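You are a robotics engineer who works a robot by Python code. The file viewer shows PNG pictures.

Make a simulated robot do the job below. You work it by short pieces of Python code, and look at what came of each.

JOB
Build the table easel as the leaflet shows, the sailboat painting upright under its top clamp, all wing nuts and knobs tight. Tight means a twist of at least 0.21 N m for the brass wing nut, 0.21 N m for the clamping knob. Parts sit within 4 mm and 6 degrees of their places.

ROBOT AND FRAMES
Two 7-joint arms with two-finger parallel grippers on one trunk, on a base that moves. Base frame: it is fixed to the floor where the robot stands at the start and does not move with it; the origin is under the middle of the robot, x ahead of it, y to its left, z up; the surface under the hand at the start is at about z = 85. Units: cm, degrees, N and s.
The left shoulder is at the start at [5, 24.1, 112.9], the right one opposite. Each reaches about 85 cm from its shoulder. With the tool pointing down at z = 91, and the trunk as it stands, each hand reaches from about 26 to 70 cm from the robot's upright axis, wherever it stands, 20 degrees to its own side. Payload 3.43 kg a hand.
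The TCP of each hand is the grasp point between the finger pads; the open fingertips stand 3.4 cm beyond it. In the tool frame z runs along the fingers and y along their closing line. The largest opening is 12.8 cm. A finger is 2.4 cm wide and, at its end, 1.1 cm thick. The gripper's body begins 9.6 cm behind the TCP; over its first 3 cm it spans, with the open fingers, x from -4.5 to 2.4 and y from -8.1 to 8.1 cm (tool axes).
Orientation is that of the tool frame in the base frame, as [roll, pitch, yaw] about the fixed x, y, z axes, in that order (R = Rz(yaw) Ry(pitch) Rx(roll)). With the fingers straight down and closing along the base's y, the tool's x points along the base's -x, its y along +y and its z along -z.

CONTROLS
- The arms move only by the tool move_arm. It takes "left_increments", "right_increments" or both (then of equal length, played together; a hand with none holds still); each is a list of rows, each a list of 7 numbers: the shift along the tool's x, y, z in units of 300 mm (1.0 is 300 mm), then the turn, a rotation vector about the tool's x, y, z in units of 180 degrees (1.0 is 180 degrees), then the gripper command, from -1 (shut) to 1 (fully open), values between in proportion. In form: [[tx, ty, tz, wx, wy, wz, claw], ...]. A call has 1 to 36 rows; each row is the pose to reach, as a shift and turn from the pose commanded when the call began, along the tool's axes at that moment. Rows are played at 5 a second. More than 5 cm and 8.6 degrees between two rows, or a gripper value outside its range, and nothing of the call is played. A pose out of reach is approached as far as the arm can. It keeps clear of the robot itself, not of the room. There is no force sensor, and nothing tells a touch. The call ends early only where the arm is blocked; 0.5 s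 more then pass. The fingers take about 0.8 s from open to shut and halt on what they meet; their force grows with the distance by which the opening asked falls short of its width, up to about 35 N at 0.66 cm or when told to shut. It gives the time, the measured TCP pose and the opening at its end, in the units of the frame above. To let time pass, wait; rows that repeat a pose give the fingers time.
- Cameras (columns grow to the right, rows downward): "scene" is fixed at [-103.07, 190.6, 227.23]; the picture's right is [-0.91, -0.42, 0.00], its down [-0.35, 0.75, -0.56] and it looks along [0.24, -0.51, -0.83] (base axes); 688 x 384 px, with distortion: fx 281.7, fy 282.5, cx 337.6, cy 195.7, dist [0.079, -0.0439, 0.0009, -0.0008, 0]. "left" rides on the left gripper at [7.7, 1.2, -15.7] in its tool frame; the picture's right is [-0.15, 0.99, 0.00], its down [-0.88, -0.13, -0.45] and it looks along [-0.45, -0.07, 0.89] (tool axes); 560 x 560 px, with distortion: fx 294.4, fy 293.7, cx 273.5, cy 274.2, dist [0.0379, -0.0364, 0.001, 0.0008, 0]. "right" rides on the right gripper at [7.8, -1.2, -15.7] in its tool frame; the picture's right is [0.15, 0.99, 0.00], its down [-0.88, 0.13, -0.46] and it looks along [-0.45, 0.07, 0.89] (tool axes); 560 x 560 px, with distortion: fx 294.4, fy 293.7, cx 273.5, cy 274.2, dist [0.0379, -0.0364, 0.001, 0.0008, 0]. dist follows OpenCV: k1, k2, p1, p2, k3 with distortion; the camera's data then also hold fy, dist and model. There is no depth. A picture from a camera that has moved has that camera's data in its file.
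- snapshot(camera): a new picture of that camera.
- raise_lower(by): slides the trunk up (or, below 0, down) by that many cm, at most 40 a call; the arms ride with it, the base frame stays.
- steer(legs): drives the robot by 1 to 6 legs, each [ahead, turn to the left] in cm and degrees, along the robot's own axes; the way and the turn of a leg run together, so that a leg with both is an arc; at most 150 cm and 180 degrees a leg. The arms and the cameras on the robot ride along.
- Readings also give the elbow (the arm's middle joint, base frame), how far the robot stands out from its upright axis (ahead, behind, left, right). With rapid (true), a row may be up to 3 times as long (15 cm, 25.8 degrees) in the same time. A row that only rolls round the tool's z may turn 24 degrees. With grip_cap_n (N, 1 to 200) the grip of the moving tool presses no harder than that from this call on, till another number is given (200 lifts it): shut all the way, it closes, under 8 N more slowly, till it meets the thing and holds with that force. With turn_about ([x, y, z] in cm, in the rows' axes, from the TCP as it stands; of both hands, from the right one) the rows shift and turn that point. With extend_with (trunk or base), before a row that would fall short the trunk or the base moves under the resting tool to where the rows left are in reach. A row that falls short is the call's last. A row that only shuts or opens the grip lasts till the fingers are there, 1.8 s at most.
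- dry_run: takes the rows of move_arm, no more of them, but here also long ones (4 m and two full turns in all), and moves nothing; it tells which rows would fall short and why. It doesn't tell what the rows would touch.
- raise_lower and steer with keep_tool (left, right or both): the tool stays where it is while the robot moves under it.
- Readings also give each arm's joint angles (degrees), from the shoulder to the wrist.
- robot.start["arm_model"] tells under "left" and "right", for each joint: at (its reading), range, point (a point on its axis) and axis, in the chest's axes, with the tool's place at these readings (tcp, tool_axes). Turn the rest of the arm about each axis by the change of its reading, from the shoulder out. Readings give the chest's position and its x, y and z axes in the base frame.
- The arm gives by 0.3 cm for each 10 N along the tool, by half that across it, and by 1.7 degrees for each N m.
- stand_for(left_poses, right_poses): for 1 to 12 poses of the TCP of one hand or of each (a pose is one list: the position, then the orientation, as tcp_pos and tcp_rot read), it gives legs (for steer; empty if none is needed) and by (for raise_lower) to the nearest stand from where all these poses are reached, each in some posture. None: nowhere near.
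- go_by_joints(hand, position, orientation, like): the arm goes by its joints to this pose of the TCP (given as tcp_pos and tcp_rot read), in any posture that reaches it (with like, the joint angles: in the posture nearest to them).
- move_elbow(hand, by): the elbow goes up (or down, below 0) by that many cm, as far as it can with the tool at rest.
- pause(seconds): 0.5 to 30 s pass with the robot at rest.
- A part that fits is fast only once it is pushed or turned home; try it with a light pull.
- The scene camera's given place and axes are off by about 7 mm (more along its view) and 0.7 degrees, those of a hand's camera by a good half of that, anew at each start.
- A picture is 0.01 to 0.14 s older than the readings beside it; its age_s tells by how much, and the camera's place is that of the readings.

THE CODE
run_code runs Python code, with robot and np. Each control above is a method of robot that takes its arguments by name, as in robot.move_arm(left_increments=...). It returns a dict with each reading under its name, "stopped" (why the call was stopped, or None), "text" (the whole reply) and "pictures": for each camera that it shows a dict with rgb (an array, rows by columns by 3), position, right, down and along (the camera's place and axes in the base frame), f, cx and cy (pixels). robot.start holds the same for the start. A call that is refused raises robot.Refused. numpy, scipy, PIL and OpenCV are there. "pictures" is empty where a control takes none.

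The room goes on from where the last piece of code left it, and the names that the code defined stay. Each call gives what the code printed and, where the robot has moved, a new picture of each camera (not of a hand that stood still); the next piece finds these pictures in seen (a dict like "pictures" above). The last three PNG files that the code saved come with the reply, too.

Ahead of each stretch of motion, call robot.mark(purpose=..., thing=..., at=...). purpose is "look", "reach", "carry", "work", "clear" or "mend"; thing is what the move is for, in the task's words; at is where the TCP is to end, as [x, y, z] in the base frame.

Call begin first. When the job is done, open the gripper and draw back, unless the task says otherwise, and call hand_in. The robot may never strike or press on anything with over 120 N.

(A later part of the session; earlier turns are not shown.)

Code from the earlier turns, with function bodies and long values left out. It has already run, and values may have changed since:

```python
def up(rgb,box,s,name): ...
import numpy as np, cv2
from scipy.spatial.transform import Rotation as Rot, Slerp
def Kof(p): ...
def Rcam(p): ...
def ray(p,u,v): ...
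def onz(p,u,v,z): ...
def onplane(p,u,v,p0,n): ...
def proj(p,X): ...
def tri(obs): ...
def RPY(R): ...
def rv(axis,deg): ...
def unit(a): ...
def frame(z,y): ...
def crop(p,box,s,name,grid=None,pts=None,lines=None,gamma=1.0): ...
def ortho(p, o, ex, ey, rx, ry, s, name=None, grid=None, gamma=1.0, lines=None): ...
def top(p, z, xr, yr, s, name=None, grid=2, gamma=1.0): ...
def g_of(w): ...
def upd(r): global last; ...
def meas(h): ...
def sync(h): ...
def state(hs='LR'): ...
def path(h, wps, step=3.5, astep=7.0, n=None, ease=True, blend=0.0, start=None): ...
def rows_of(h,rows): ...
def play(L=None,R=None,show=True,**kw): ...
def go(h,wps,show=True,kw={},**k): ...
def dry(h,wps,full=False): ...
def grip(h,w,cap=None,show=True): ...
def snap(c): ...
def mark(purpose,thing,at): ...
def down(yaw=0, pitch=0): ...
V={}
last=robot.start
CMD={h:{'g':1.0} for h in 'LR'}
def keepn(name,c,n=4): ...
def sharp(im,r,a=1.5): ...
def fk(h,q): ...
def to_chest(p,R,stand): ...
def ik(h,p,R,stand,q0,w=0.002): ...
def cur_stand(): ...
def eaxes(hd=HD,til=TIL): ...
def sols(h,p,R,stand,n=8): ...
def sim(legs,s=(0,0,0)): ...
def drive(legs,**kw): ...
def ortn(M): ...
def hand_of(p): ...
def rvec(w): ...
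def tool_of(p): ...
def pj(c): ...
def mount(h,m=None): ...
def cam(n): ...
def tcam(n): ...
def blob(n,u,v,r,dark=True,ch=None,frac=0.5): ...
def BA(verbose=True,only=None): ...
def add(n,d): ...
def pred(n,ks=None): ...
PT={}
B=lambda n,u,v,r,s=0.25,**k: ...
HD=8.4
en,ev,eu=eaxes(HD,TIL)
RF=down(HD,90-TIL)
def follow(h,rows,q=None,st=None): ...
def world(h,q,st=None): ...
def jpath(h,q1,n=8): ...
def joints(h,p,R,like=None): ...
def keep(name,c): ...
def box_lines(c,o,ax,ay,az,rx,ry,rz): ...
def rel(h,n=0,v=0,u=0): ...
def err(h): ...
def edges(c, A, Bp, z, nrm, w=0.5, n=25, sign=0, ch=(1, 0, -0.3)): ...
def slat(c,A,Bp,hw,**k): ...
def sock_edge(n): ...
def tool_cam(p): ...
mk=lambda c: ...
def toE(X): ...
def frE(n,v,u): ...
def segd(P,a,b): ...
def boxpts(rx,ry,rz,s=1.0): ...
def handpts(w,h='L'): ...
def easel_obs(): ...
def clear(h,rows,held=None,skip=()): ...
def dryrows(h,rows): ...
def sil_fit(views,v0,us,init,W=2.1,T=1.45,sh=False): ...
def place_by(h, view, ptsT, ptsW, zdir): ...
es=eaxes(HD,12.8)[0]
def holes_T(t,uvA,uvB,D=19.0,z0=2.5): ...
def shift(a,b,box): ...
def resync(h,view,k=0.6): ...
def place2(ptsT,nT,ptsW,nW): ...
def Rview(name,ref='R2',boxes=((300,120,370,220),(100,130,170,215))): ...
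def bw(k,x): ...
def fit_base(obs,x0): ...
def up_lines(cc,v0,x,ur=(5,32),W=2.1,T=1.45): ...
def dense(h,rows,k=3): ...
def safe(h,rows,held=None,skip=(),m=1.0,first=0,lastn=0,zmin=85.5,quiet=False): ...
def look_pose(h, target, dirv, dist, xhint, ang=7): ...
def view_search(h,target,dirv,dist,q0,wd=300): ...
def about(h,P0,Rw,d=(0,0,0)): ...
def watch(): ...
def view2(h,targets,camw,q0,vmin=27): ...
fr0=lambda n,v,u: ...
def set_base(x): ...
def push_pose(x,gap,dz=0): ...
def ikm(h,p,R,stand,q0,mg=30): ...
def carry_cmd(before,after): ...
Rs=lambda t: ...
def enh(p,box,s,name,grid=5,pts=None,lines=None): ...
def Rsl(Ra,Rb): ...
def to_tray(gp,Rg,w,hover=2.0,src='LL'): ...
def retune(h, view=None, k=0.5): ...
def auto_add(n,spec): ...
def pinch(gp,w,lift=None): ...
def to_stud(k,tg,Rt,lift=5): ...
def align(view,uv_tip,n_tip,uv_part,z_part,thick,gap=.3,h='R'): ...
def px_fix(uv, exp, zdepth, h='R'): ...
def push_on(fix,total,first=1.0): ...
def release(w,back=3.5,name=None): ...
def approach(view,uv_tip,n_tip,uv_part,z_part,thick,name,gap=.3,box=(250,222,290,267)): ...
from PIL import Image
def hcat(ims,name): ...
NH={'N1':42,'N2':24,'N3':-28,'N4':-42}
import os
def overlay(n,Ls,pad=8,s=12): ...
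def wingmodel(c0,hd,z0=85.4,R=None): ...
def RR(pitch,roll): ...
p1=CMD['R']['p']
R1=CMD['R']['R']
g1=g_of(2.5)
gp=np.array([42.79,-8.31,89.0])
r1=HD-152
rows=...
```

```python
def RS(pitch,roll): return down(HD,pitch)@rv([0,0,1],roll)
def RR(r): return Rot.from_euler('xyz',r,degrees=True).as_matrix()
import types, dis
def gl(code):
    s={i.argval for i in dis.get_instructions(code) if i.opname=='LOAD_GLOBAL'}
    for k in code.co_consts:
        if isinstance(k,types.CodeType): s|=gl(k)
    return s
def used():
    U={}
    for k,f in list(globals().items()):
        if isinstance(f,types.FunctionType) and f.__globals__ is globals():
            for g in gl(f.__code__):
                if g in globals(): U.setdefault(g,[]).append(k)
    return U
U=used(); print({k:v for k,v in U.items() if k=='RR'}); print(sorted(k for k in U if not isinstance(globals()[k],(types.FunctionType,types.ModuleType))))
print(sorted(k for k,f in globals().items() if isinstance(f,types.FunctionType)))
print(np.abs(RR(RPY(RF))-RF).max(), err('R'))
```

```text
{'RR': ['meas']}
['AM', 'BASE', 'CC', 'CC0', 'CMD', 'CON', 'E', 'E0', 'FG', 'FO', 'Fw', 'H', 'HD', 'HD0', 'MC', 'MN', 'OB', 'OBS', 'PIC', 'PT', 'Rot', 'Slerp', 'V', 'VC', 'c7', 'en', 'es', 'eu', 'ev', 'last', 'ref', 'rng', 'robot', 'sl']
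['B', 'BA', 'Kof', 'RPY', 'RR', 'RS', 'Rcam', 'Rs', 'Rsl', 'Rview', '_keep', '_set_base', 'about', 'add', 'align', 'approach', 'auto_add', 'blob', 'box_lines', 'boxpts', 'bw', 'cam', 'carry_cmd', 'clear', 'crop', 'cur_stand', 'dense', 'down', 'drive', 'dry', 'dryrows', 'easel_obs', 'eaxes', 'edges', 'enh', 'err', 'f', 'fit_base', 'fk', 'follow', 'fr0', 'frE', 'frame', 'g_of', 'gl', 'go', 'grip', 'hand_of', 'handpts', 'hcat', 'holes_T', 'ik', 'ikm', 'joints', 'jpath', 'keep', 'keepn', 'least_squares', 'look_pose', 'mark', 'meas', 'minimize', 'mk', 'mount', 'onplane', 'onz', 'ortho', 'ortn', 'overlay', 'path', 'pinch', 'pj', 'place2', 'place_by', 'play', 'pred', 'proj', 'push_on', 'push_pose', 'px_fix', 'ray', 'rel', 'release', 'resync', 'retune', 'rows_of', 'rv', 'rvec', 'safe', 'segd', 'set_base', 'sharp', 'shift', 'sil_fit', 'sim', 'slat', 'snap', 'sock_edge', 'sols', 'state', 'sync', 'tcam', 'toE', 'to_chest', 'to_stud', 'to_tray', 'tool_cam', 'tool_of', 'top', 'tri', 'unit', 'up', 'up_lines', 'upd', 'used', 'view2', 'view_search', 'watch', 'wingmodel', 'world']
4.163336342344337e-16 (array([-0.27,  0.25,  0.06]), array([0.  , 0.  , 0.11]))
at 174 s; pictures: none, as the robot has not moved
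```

```python
keepn('R29','right',3); print(cam('R29')['tp'],CMD['R']['p'],meas('R')[0])
rows=path('R',[([44,11,119],RS(62,-25),g1),([42,3,110],RS(35,-75),g1),(gp+[0,1,9],RS(5,r1+12),g1),(gp+[0,0,5],RS(0,r1),g1),(gp+[0,0,2.2],RS(0,r1),g1)],blend=.8,astep=8)
if safe('R',rows):
    mark('reach','first wing nut',gp)
    play(R=rows,show=False); print(err('R'))
    keepn('R30','right',4)
    hcat([overlay('R30',wingmodel(PT['N3'][:2],-28),s=9,pad=22)],'a.png')
    enh(V['R29'],(235,205,310,280),8,'b.png')
    enh(V['R30'],(235,210,305,290),10,'c.png')
```

```text
means [175.2, 180.5, 177.6]
[ 47.73  17.51 122.3 ] [ 47.84  17.4  122.24] [ 47.55  17.61 122.35]
clearance 2.2 at stuR row 0 of 24, lowest 87.8 OK
(array([-0.03,  0.1 ,  0.2 ]), array([-0.02, -0.08, -0.21]))
means [179.6, 165.1, 177.0, 171.2]
at 180 s; pictures: scene, right, a.png, b.png, c.png
```

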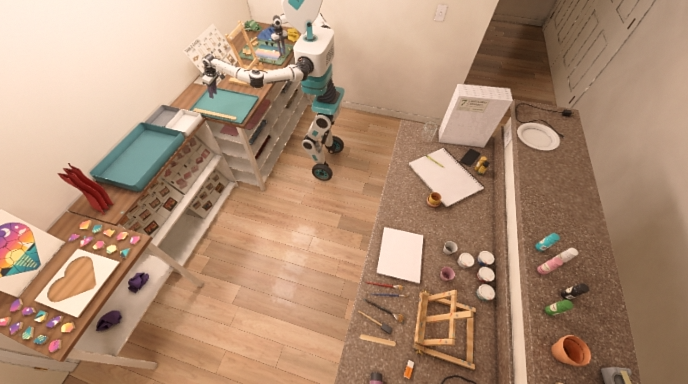

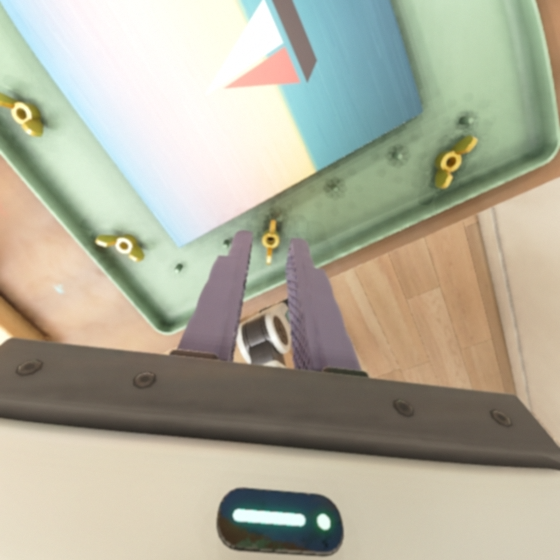

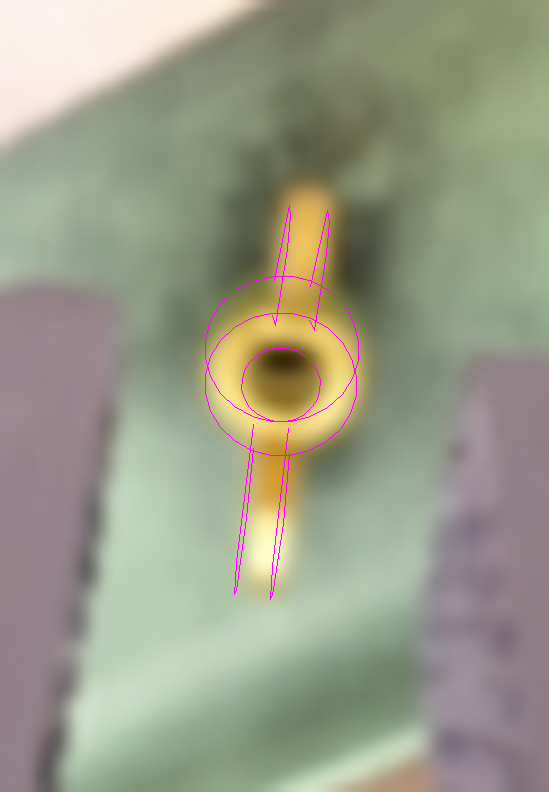

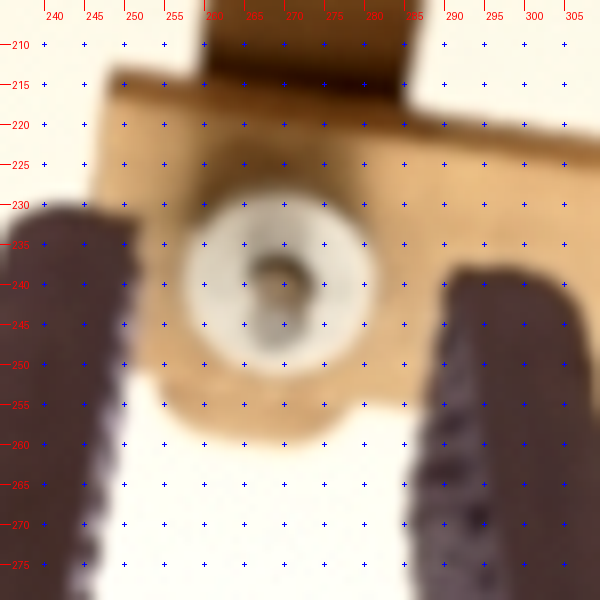

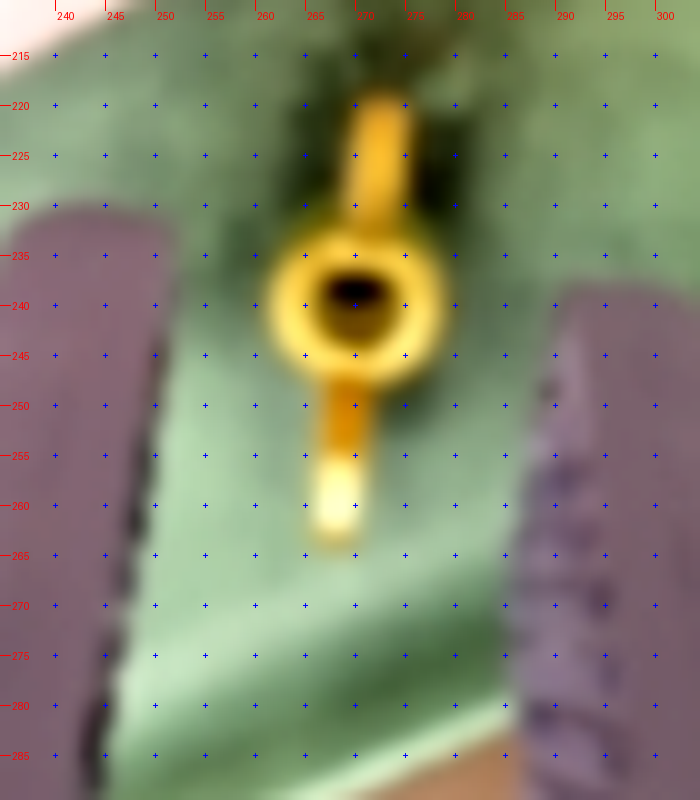

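```python
add('R30',{'N3':(270.1,240.3,.3)}); BA(verbose=False)
retune('R','R30')
c=cam('R30'); w4=onz(c,270.1,240.3,86.23); print(w4,PT['N3'])
off=c['tp']-CMD['R']['p']; print('off',off)
gp=np.array([w4[0],w4[1],89.0])-off*np.array([1,1,.7])
pinch(gp,2.5)
keepn('R31','right',5); enh(V['R31'],(240,215,300,285),12,'a.png'); print(last['right_gripper_width'],err('R'))
t=tcam('R31'); Rn=np.diag([1,-1,-1.]); hcat([overlay(t,wingmodel([0,0,3.6],0,R=Rn),s=12)],'b.png')
```

```text
retune [-0.03  0.05  0.11] [ 0.   -0.05 -0.18]
[42.83 -8.33 86.23] [42.81 -8.32 86.19]
off [-0.01  0.03  0.05]
R pos [42.75 -8.39 89.08] rot [-180.    -0.1  -28.2] w 1.13 | meas-cmd [-0.09 -0.03  0.12] [-0.05 -0.07 -0.14] 
   q [89.6, 59.3, -99.0, 90.5, 89.7, -80.7, -112.7] elbow [18.76, -25.74, 117.52]
t 182.4 stopped None base [-10.61, 20.54, 8.1] chest [-10.62, 20.53, 117.92]
means [180.2, 174.9, 173.0, 182.3, 186.8]
1.13 (array([-0.12, -0.02,  0.1 ]), array([-0.03, -0.06, -0.15]))
at 183 s; pictures: scene, right, a.png, b.png
```

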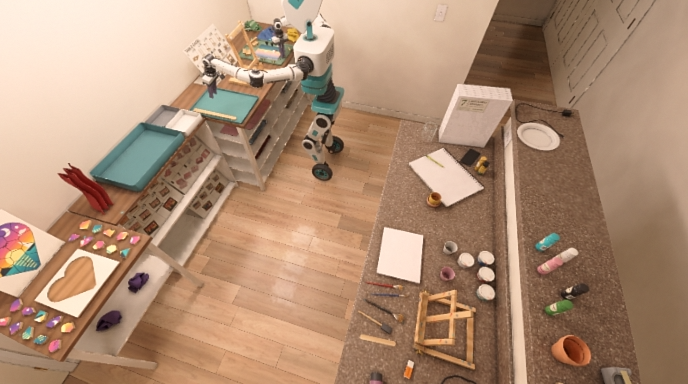

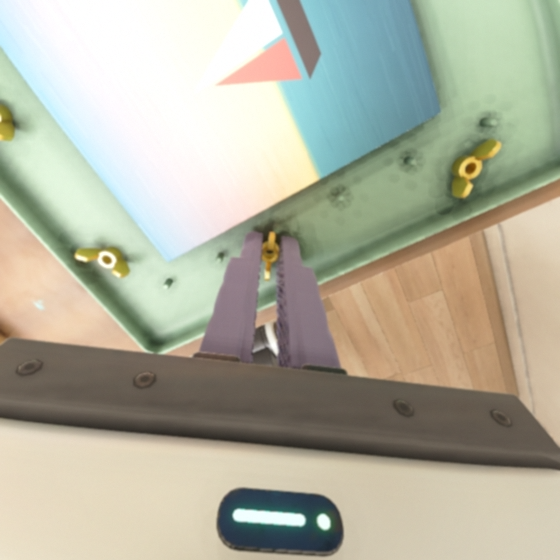

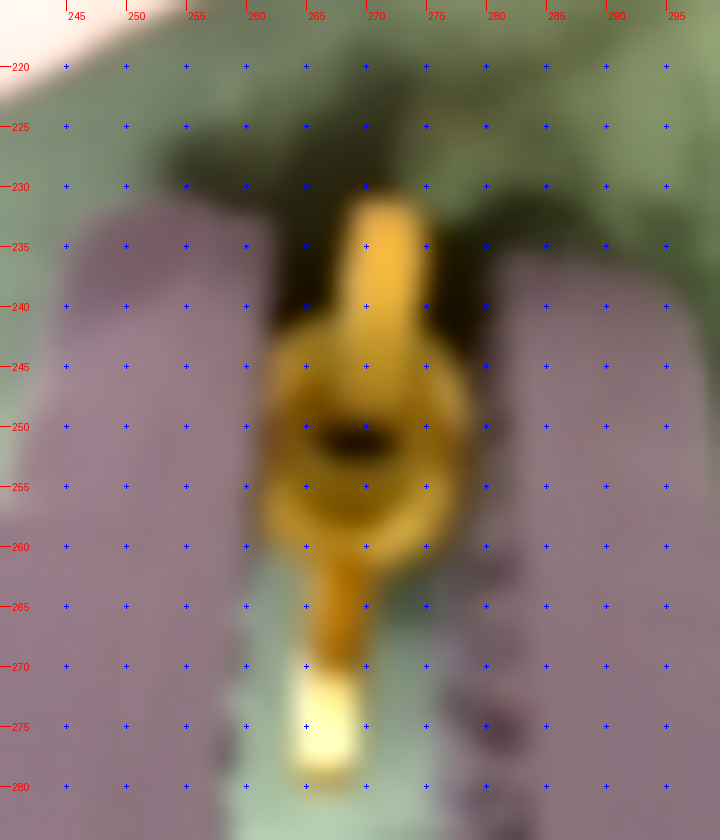

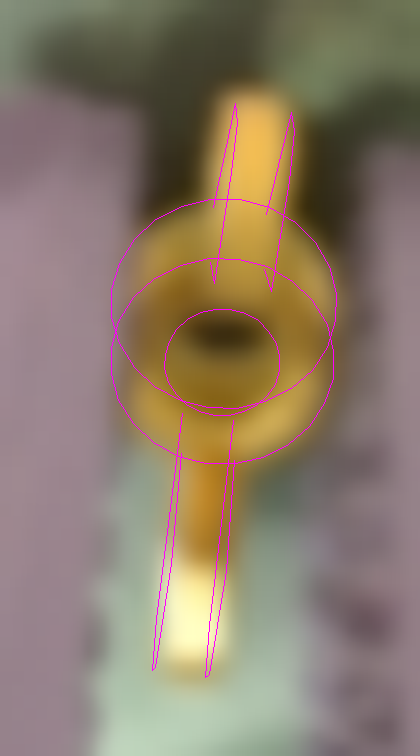

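```python
STUDS={'LL':(-3.22,9.5,4.36),'RL':(-3.22,-9.57,4.34),'LU':(-3.0,9.48,29.34),'RU':(-2.92,-9.6,29.32)}
ZB=3.63
def nut_look(k,roll,gap=1.0,xo=2.0):
    Rt=RS(77.2,roll); return frE(*STUDS[k])-Rt@np.array([xo,0,ZB+gap]),Rt
roll0=-235
tg,Rt=nut_look('RL',roll0); p0=CMD['R']['p']
rows=path('R',[(p0+[0,0,5],None,None),([39.5,6,100.5],RS(50,r1+.65*(roll0-r1)),None),(tg-es*1.8,Rt,None),(tg,Rt,None)],blend=.8,astep=8)
held=boxpts((-1.6,1.6),(-.6,.6),(1.8,3.63))
print(len(rows)); follow('R',rows[::4]+rows[-1:])
if safe('R',rows,held=held,first=2,lastn=3) and safe('R',rows,held=held,first=2,m=.3):
    mark('carry','first wing nut to the lower right stud',tg)
    play(R=rows,show=False); print(err('R'),last['right_gripper_width'],last['right_joint angles'])
    keepn('R32','right',5); V['R32']['loaded']=True
    c=cam('R32'); enh(V['R32'],(240,195,300,285),10,'a.png',pts=proj(c,[frE(*STUDS['RL'])]))
```

```text
19
[42.8 -8.4 90.6] [  91.   60.  -98.   91.   91.  -83. -113.] 0.0
[41.8 -4.1 95.9] [  97.   62.  -97.  111.   78.  -83. -111.] 0.0
[40.5  1.7 98.5] [  97.   62.  -99.  130.   56.  -79. -112.] 0.0
[39.8  7.6 99.9] [  94.   57. -105.  140.   27.  -80. -115.] 0.0
[41.  14.  97.6] [  87.   37. -120.  132.   -6.  -94. -119.] 0.0
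[42.8 15.1 97. ] [  86.   34. -121.  127.   -9.  -92. -120.] 0.0
clearance 4.2 at stlR row 15 of 19, lowest 90.1 OK
clearance 1.0 at stlR row 18 of 19, lowest 90.1 OK
(array([-0.04,  0.04,  0.07]), array([ 0.32, -0.05, -0.11])) 1.13 [87.5, 34.0, -122.1, 127.5, -8.5, -92.3, -118.9]
means [186.1, 182.8, 191.9, 184.1, 190.7]
at 188 s; pictures: scene, right, a.png
```

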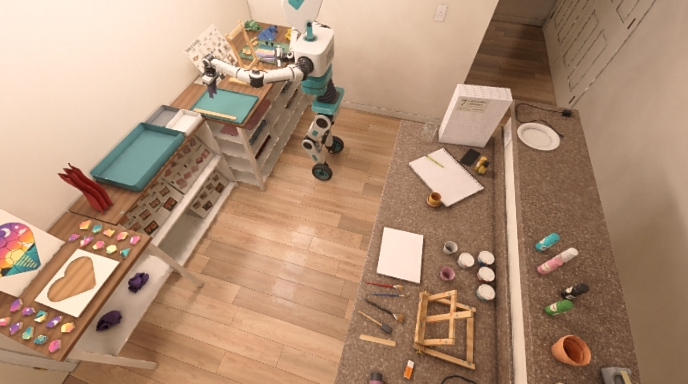

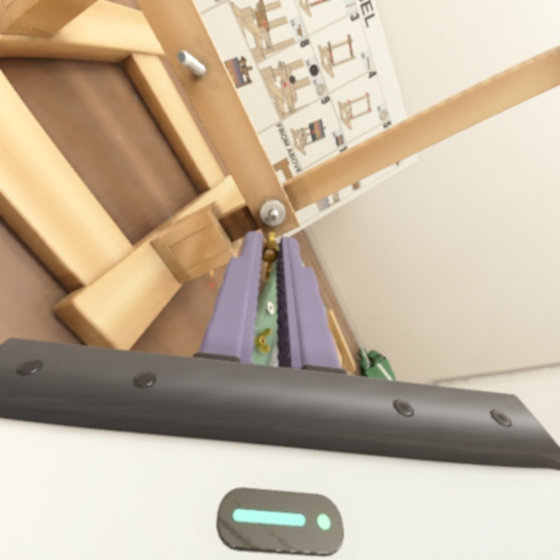

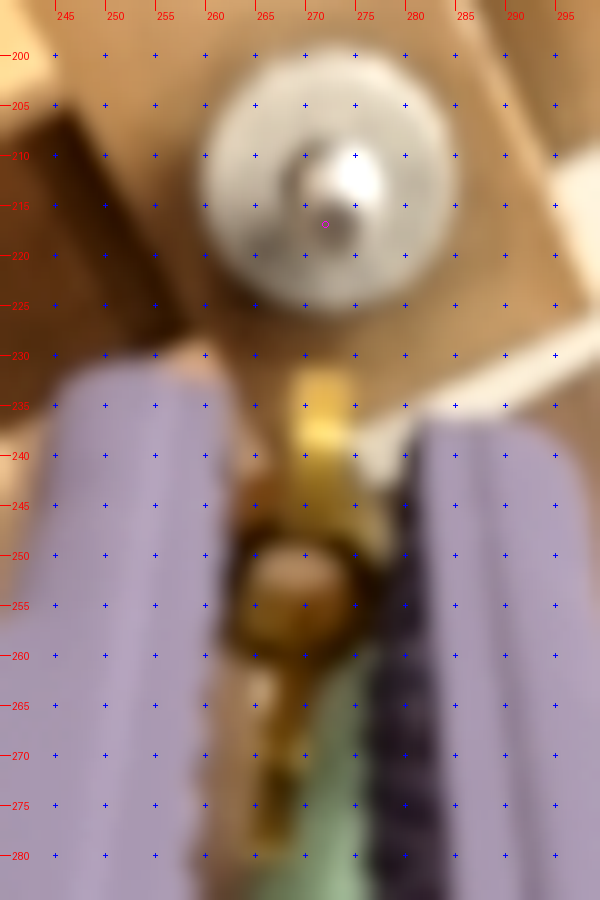

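```python
pT,ex=approach('R32',(272.9,217.0),-3.22,(269.1,253.9),2.8,.83,'R33',box=(250,228,290,273)); print(ex)
c=cam('R33'); print(toE(c['tp']+c['tR']@pT))
def ring(P,ax,r,n=25):
    ax=unit(ax); a=unit(np.cross(ax,[.1,.2,1])); b=np.cross(ax,a); t=np.linspace(0,2*np.pi,n); return P+r*(np.outer(np.cos(t),a)+np.outer(np.sin(t),b))
tipw=onplane(cam('R32'),272.9,217.0,frE(-3.22,0,0),en)
hcat([overlay(n,[ring(tipw,es,.22),ring(tipw+es*1.08,es,.925),ring(frE(-5.7,0,4.3),es,.22),ring(frE(-1.7,0,4.36),es,.3)],s=5,pad=15) for n in ['R32','R33']],'b.png')
```

```text
tip [-3.22 -9.6   4.39] part [-0.03  0.01  3.63] move [0.73 1.65 1.11] | expect tip at [269.29 247.55]
(array([-0.02,  0.1 , -0.02]), array([ 0.41, -0.06, -0.09]))
means [180.7, 193.4, 180.2, 176.5, 190.5]
[269.29 247.55]
[-3.48 -9.52  4.27]
at 190 s; pictures: scene, right, a.png, b.png
```

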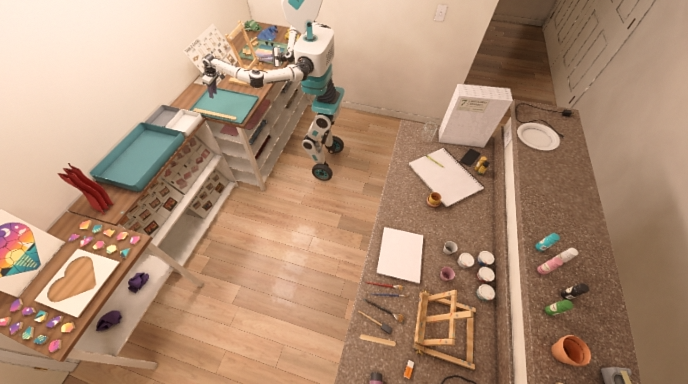

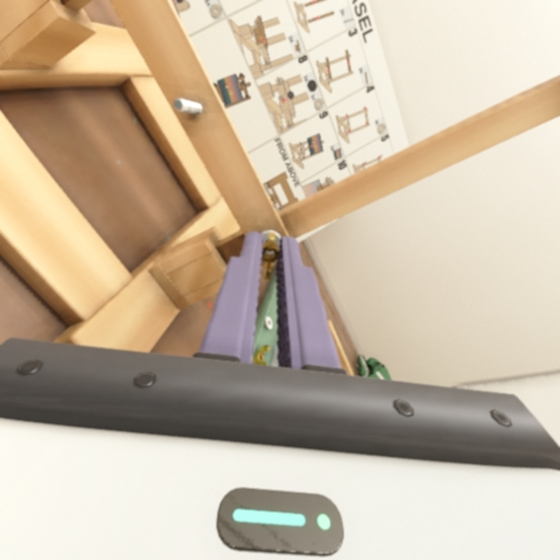

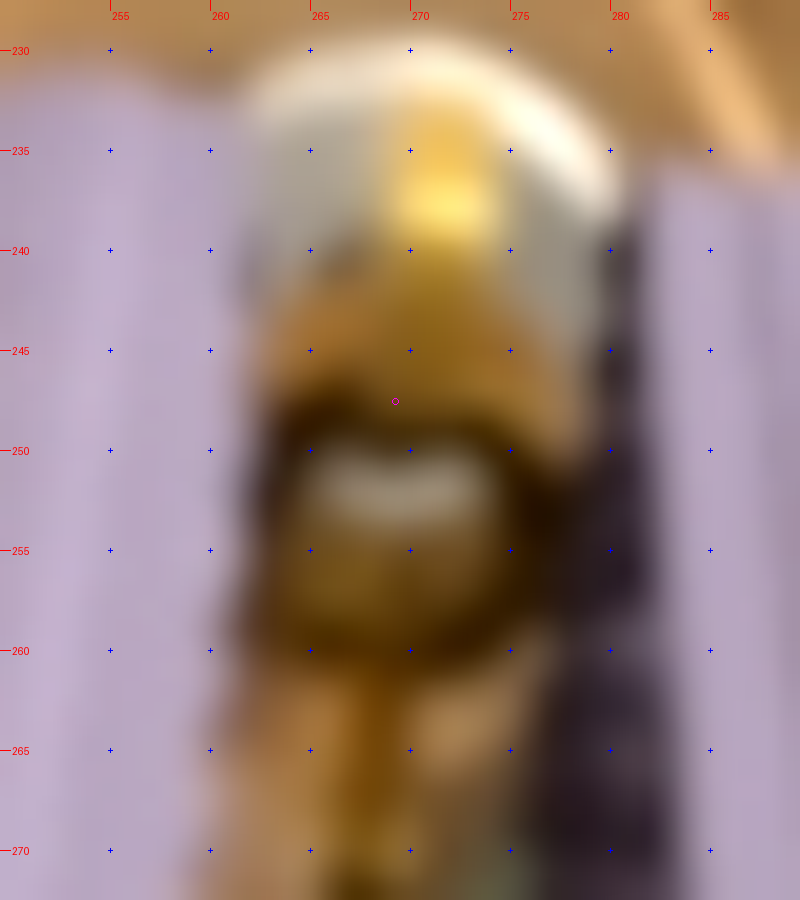

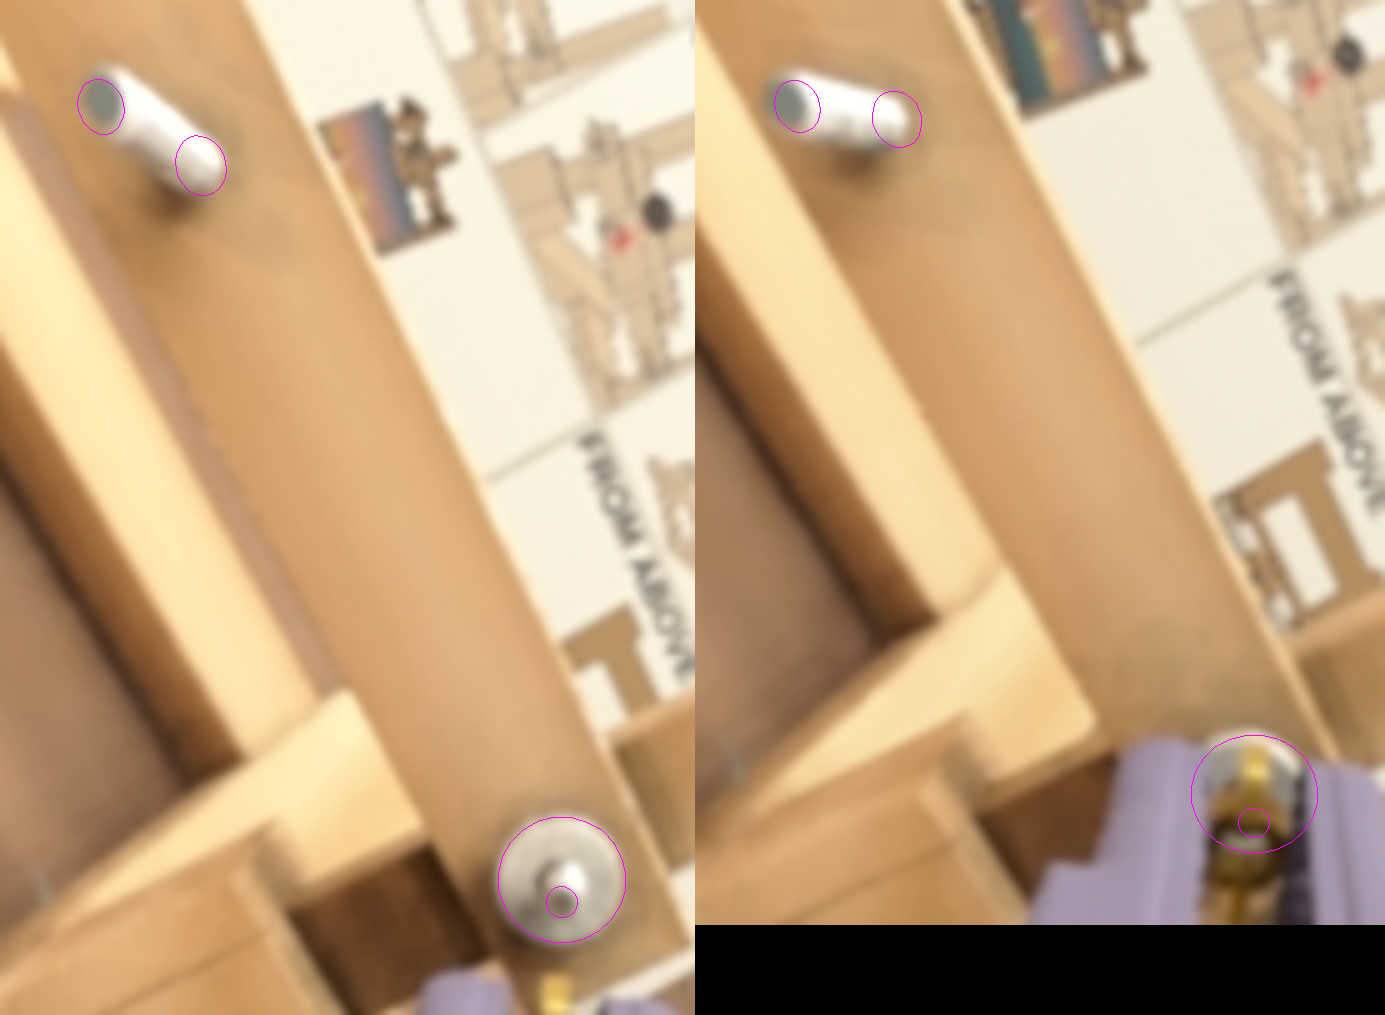

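```python
print(proj(cam('R33'),[tipw]))
mark('work','first wing nut onto the lower right stud',CMD['R']['p']+es*.5)
p1=CMD['R']['p'].copy(); R1=CMD['R']['R'].copy()
play(R=[(p1+es*s,R1,-1) for s in (.2,.38,.5)],show=False); print(err('R'))
keepn('R34','right',5); V['R34']['loaded']=True
for nm,box in [('stud',(170,90,210,122)),('leaf',(290,60,400,150)),('rail',(60,240,180,330))]: print(nm,shift(V['R33'],V['R34'],box))
t=tcam('R33')
def flow(n,X,d): 
    c=cam(n); return proj(c,[X-d])[0]-proj(c,[X])[0]
print('per .5',flow('R33',frE(-4.7,0,4.3),es*.5),flow('R33',onplane(cam('R33'),345,105,PT['l8'],np.array([1,0,-.55])),es*.5),flow('R33',onz(cam('R33'),120,285,87.1),es*.5))
enh(V['R34'],(250,225,290,275),16,'a.png')
```

```text
[[271.35 248.07]]
(array([-0.22, -0.04,  0.16]), array([ 0.28, -0.05,  0.08]))
means [190.3, 183.6, 188.8, 183.6, 193.6]
stud (array([-2.17, -1.76], dtype=float32), 0.978)
leaf (array([ 0.41, -0.27], dtype=float32), 0.908)
rail (array([-3.21,  3.06], dtype=float32), 0.985)
per .5 [-2.6  -0.52] [ 0.7  -0.17] [-3.39  3.57]
at 192 s; pictures: scene, right, a.png
```

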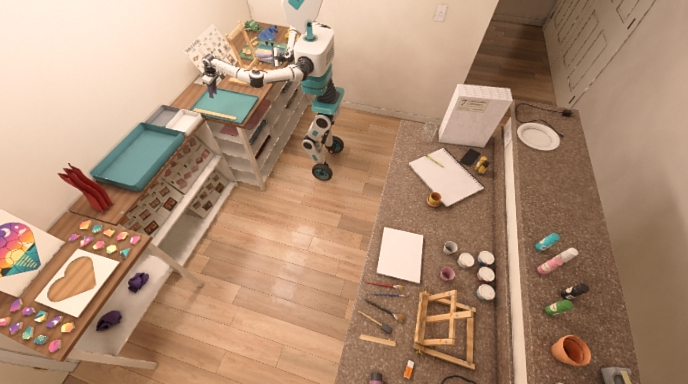

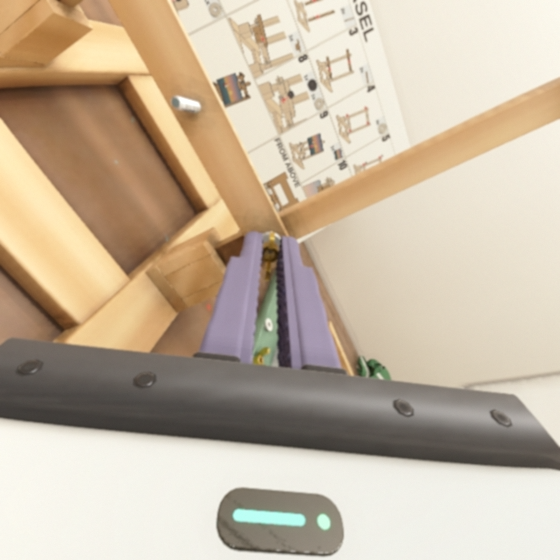

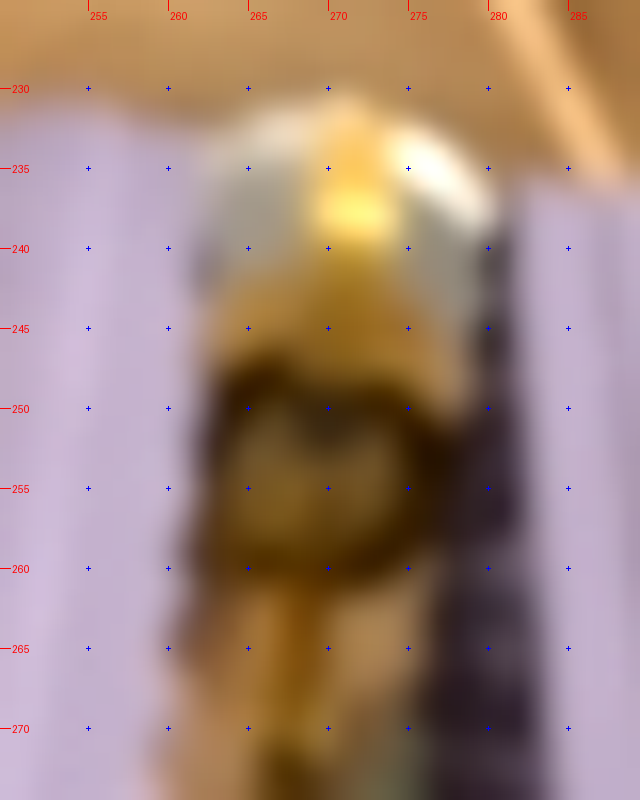

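```python
def roll_rows(h,deg,adv=0,g=-1,step=22,start=None,off=(0,0)):
    p,R=start or (CMD[h]['p'],CMD[h]['R']); n=max(1,int(np.ceil(abs(deg)/step))); o=np.array([off[0],off[1],0.])
    out=[]
    for i in range(1,n+1):
        s=i/n; Ri=R@rv([0,0,1],deg*s); out.append((p+R@o-Ri@o+R[:,2]*adv*s,Ri,g))
    return out
rows=roll_rows('R',280,.22)
print(safe('R',rows,skip=('stlR',),m=.2))
try:
    play(R=rows,show=False); ROLL=roll0+280
except robot.Refused as e: print('refused',e)
print(err('R'),last['right_gripper_width'],last['right_joint angles'],last['stopped'])
keepn('R35','right',5); V['R35']['loaded']=True
enh(V['R35'],(250,225,290,285),14,'a.png')
hcat([overlay('R35',[ring(tipw,es,.22),ring(tipw+es*1.08,es,.925),ring(frE(-5.7,0,4.3),es,.22),ring(frE(-1.7,0,4.36),es,.3)],s=5,pad=15)],'b.png')
```

```text
clearance 0.4 at cbl row 12 of 13, lowest 90.5 OK
right hand would fall short: row 9, 10, 11, 12, 13 (row 9: joint 3, 7 at its end (1 is at the shoulder); short by 0.1 cm and 81.0 degrees; another posture of the arm reaches the last pose; with extend_with the robot looks for a place from which the rows are in reach)
False
(array([-0.08, -0.04,  0.12]), array([-0.24, -0.05,  0.18])) 1.13 [14.6, 18.0, -40.9, 124.2, -30.3, -66.5, 92.6] None
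means [137.2, 157.6, 144.4, 151.2, 142.7]
at 199 s; pictures: scene, right, a.png, b.png
```

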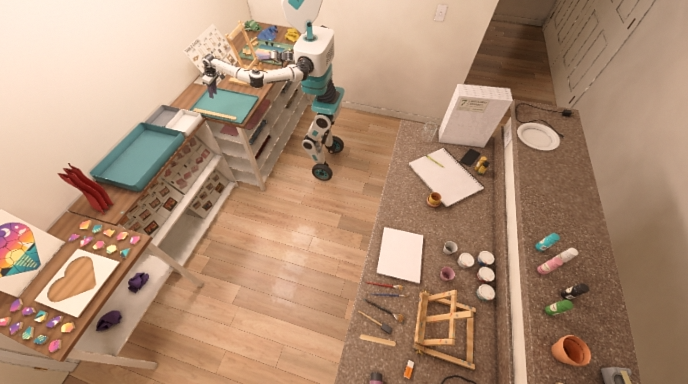

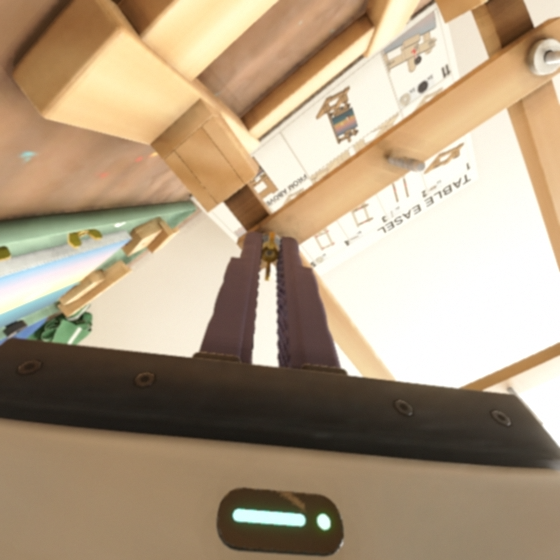

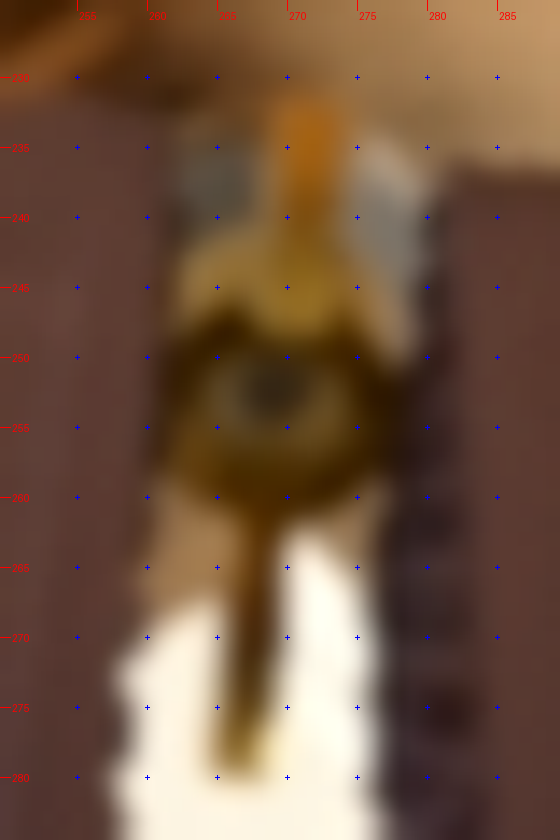

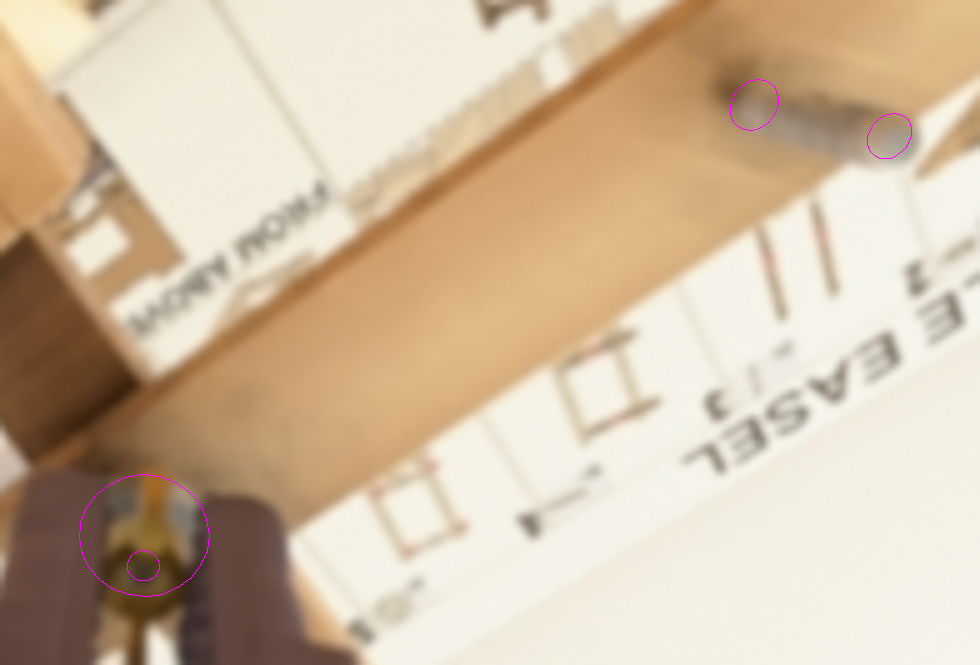

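```python
state('R')
p1=CMD['R']['p'].copy(); R1=CMD['R']['R'].copy()
play(R=[(p1+es*s,R1,-1) for s in (.13,.25)],show=False); print(err('R'))
keepn('R36','right',5); V['R36']['loaded']=True
for nm,box in [('stud',(380,145,430,180)),('leaf',(310,180,470,250)),('sock',(150,110,250,200)),('wash',(520,35,560,85))]: print(nm,shift(V['R35'],V['R36'],box))
print('per .25',flow('R35',frE(-4.2,0,4.3),es*.25),flow('R35',onplane(cam('R35'),400,215,PT['l8'],np.array([1,0,-.55])),es*.25),flow('R35',onplane(cam('R35'),200,155,frE(-2.1,0,0),en),es*.25),flow('R35',frE(-2.2,9.5,4.3),es*.25))
enh(V['R36'],(250,225,290,285),14,'a.png')
print(world('R',np.array(last['right_joint angles']))[2].round(1))
```

```text
R pos [44.09 16.95 97.87] rot [107.8  43.8 111.6] w 1.13 | meas-cmd [-0.04 -0.05  0.14] [-0.19 -0.08  0.22] 
   q [14.6, 18.0, -40.9, 124.2, -30.3, -66.5, 92.6] elbow [7.61, -10.0, 89.24]
t 195.5 stopped None base [-10.61, 20.54, 8.1] chest [-10.62, 20.48, 117.79]
(array([-0.31, -0.01,  0.14]), array([-0.13,  0.04,  0.03]))
means [156.8, 143.8, 152.3, 152.6, 135.1]
stud (array([0.09, 0.36], dtype=float32), 0.927)
leaf (array([ 0.46, -0.05], dtype=float32), 0.952)
sock (array([-0.24, -0.05], dtype=float32), 0.99)
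wash (array([ 0.73, -0.16], dtype=float32), 0.998)
per .25 [1.84 0.52] [0.5  0.35] [-0.89  0.39] [ 3.28 -0.52]
[[ -3.3   3.8 117.6]
 [ -2.4  -2.6 117.6]
 [  0.2  -5.1 109.1]
 [  7.7  -9.4  89.1]
 [ 12.9  -1.8  92.5]
 [ 21.3  13.5 103. ]
 [ 26.6  14.4 101.8]]
at 201 s; pictures: scene, a.png
```

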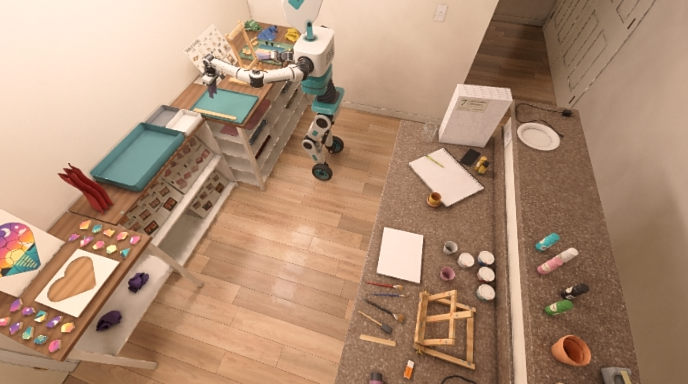

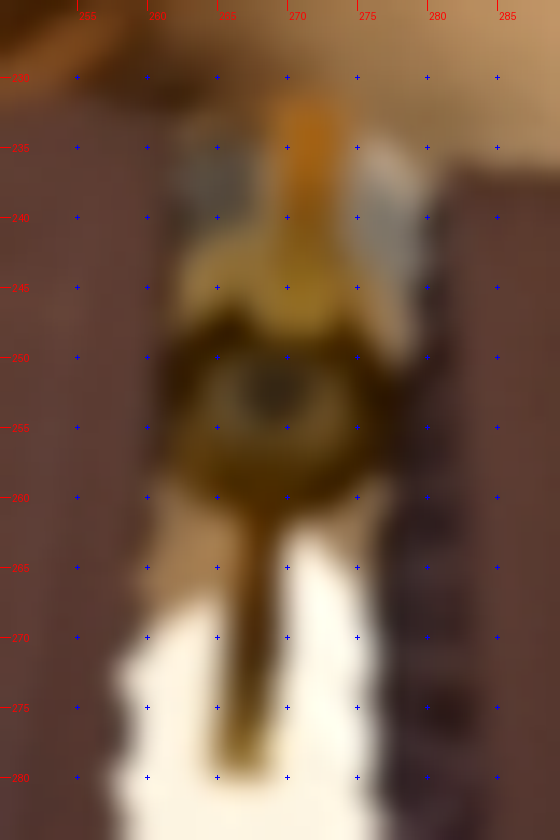

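```python
if '_rows_of' not in globals(): _rows_of=rows_of
def rows_of(h,rows,*a,**k):
    out=[list(r) for r in _rows_of(h,rows,*a,**k)]; prev=np.zeros(3)
    for r in out:
        w=np.array(r[3:6],float); nn=np.linalg.norm(w)
        ax=w/nn if nn>1e-6 else (prev/np.linalg.norm(prev) if np.linalg.norm(prev)>1e-6 else np.array([0,0,1.]))
        w=min((w+2*j*ax for j in (-1,0,1)),key=lambda q:np.linalg.norm(q-prev)); r[3:6]=[float(v) for v in w]; prev=w
    return out
GO=g_of(4.3)
ra=roll_rows('R',63,-.17); s=ra[-1][:2]
rb=[(s[0],s[1],GO)]*2
rc=roll_rows('R',-360,0,g=GO,step=23,start=s)
rows=ra+rb+rc; print(len(rows),np.round(rows_of('R',rows)[-1],3))
if safe('R',rows,skip=('stlR',),m=.1):
    play(R=ra,show=False); print(err('R'),last['right_joint angles'])
    keepn('R37','right',3); V['R37']['loaded']=True
    play(R=rb+rc,show=False); ROLL+=63-360
    state('R'); print(err('R'))
    keepn('R38','right',5)
    enh(V['R37'],(250,225,290,285),12,'t1.png'); enh(V['R38'],(240,225,300,285),12,'t2.png'); hcat(['t1.png','t2.png'],'a.png')
```

```text
21 [ 0.   -0.   -0.01 -0.    0.   -1.65 -0.33]
clearance 0.2 at cbl row 0 of 21, lowest 90.4 OK
(array([-0.1 ,  0.  ,  0.13]), array([ 0.07, -0.32, -0.17])) [3.4, 1.7, -27.9, 123.9, -31.4, -55.8, 136.5]
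means [183.8, 169.8, 180.3]
R pos [44.25 17.02 97.71] rot [103.  -17.3  94.9] w 4.35 | meas-cmd [ 0.04  0.01 -0.01] [-0.2  -0.43 -0.01] 
   q [95.5, 26.5, -128.2, 123.8, -1.5, -91.4, -128.9] elbow [27.66, -10.81, 119.17]
t 207.7 stopped None base [-10.61, 20.54, 8.1] chest [-10.59, 20.57, 117.8]
(array([0.04, 0.01, 0.  ]), array([-0.26, -0.4 , -0.06]))
means [171.6, 171.5, 186.6, 178.5, 173.1]
at 208 s; pictures: scene, right, t1.png, t2.png, a.png
```

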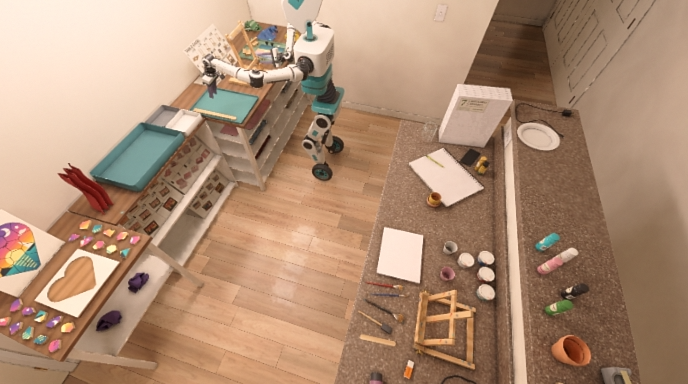

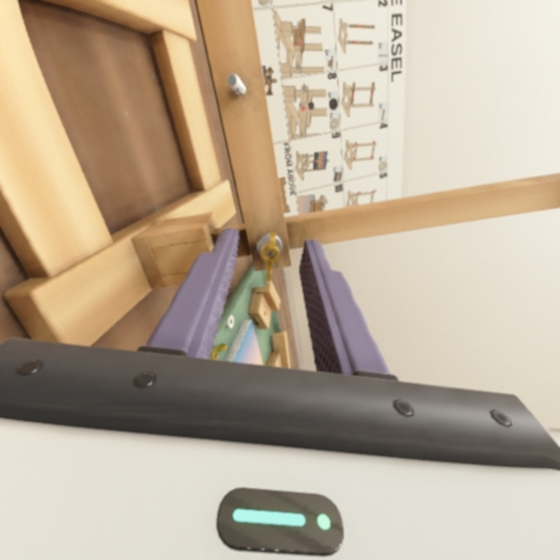

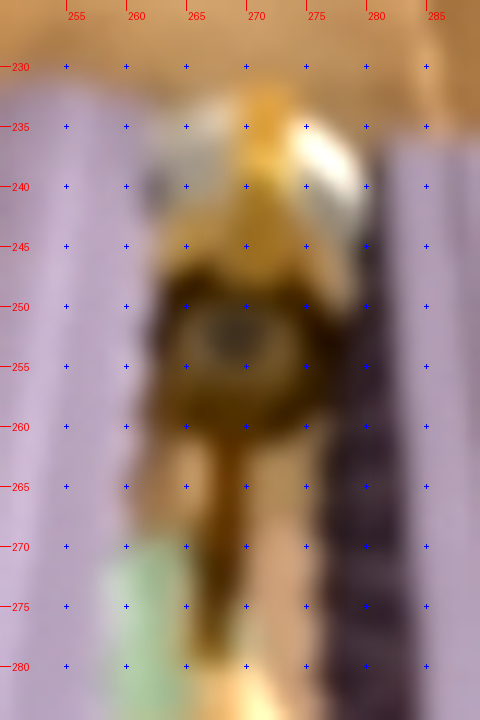

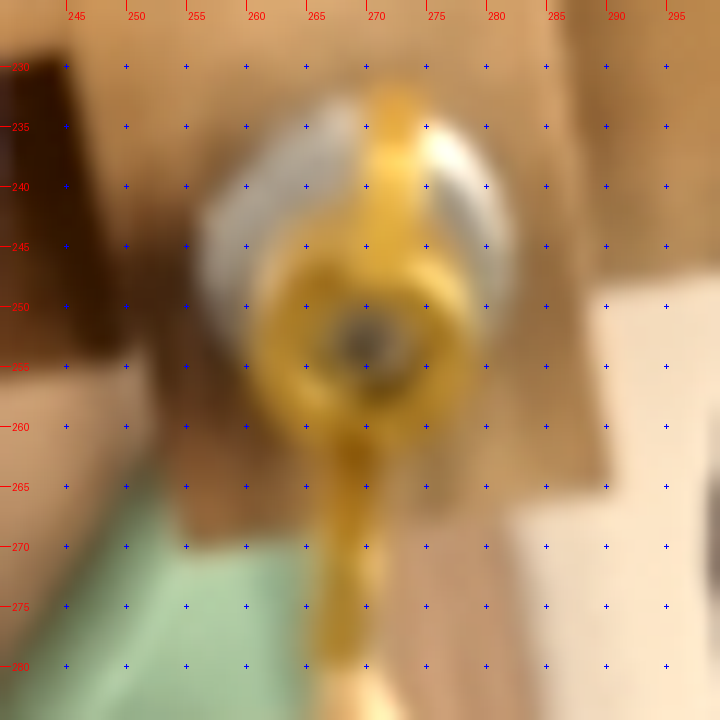

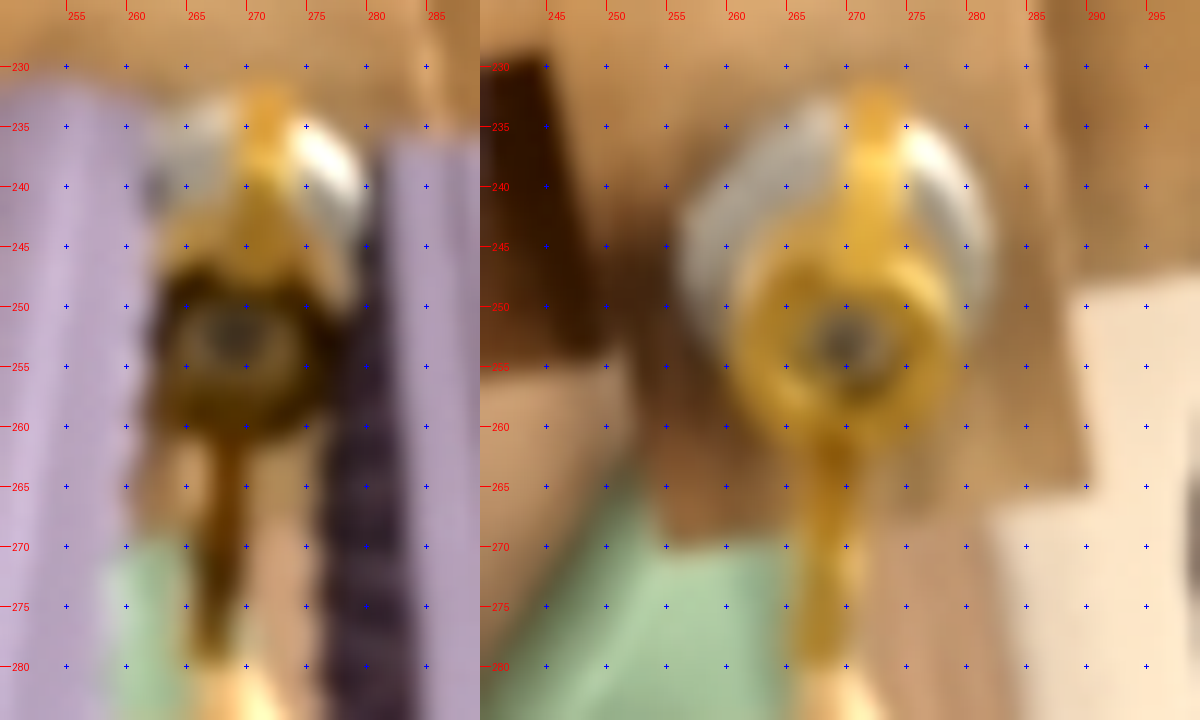

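```python
p1=CMD['R']['p'].copy(); R1=CMD['R']['R'].copy()
rows=[(p1,R1,-1)]+roll_rows('R',200,.23)
if dryrows('R',rows):
    play(R=rows,show=False,grip_cap_n=10); ROLL+=200
    state('R'); print(err('R'))
    keepn('R39','right',5); V['R39']['loaded']=True
    enh(V['R39'],(250,225,290,285),14,'a.png')
```

```text
R pos [44.29 17.12 97.83] rot [-106.    37.1  -90.8] w 1.14 | meas-cmd [-0.14  0.08  0.16] [ 0.2  -0.07  0.08] 
   q [41.7, 34.6, -70.3, 123.6, -23.3, -80.2, 24.2] elbow [17.81, -16.1, 98.42]
t 213.4 stopped None base [-10.61, 20.54, 8.1] chest [-10.68, 20.54, 117.8]
(array([-0.16,  0.1 ,  0.13]), array([ 0.17, -0.1 ,  0.11]))
means [149.2, 154.4, 159.4, 162.4, 167.5]
at 213 s; pictures: scene, right, a.png
```

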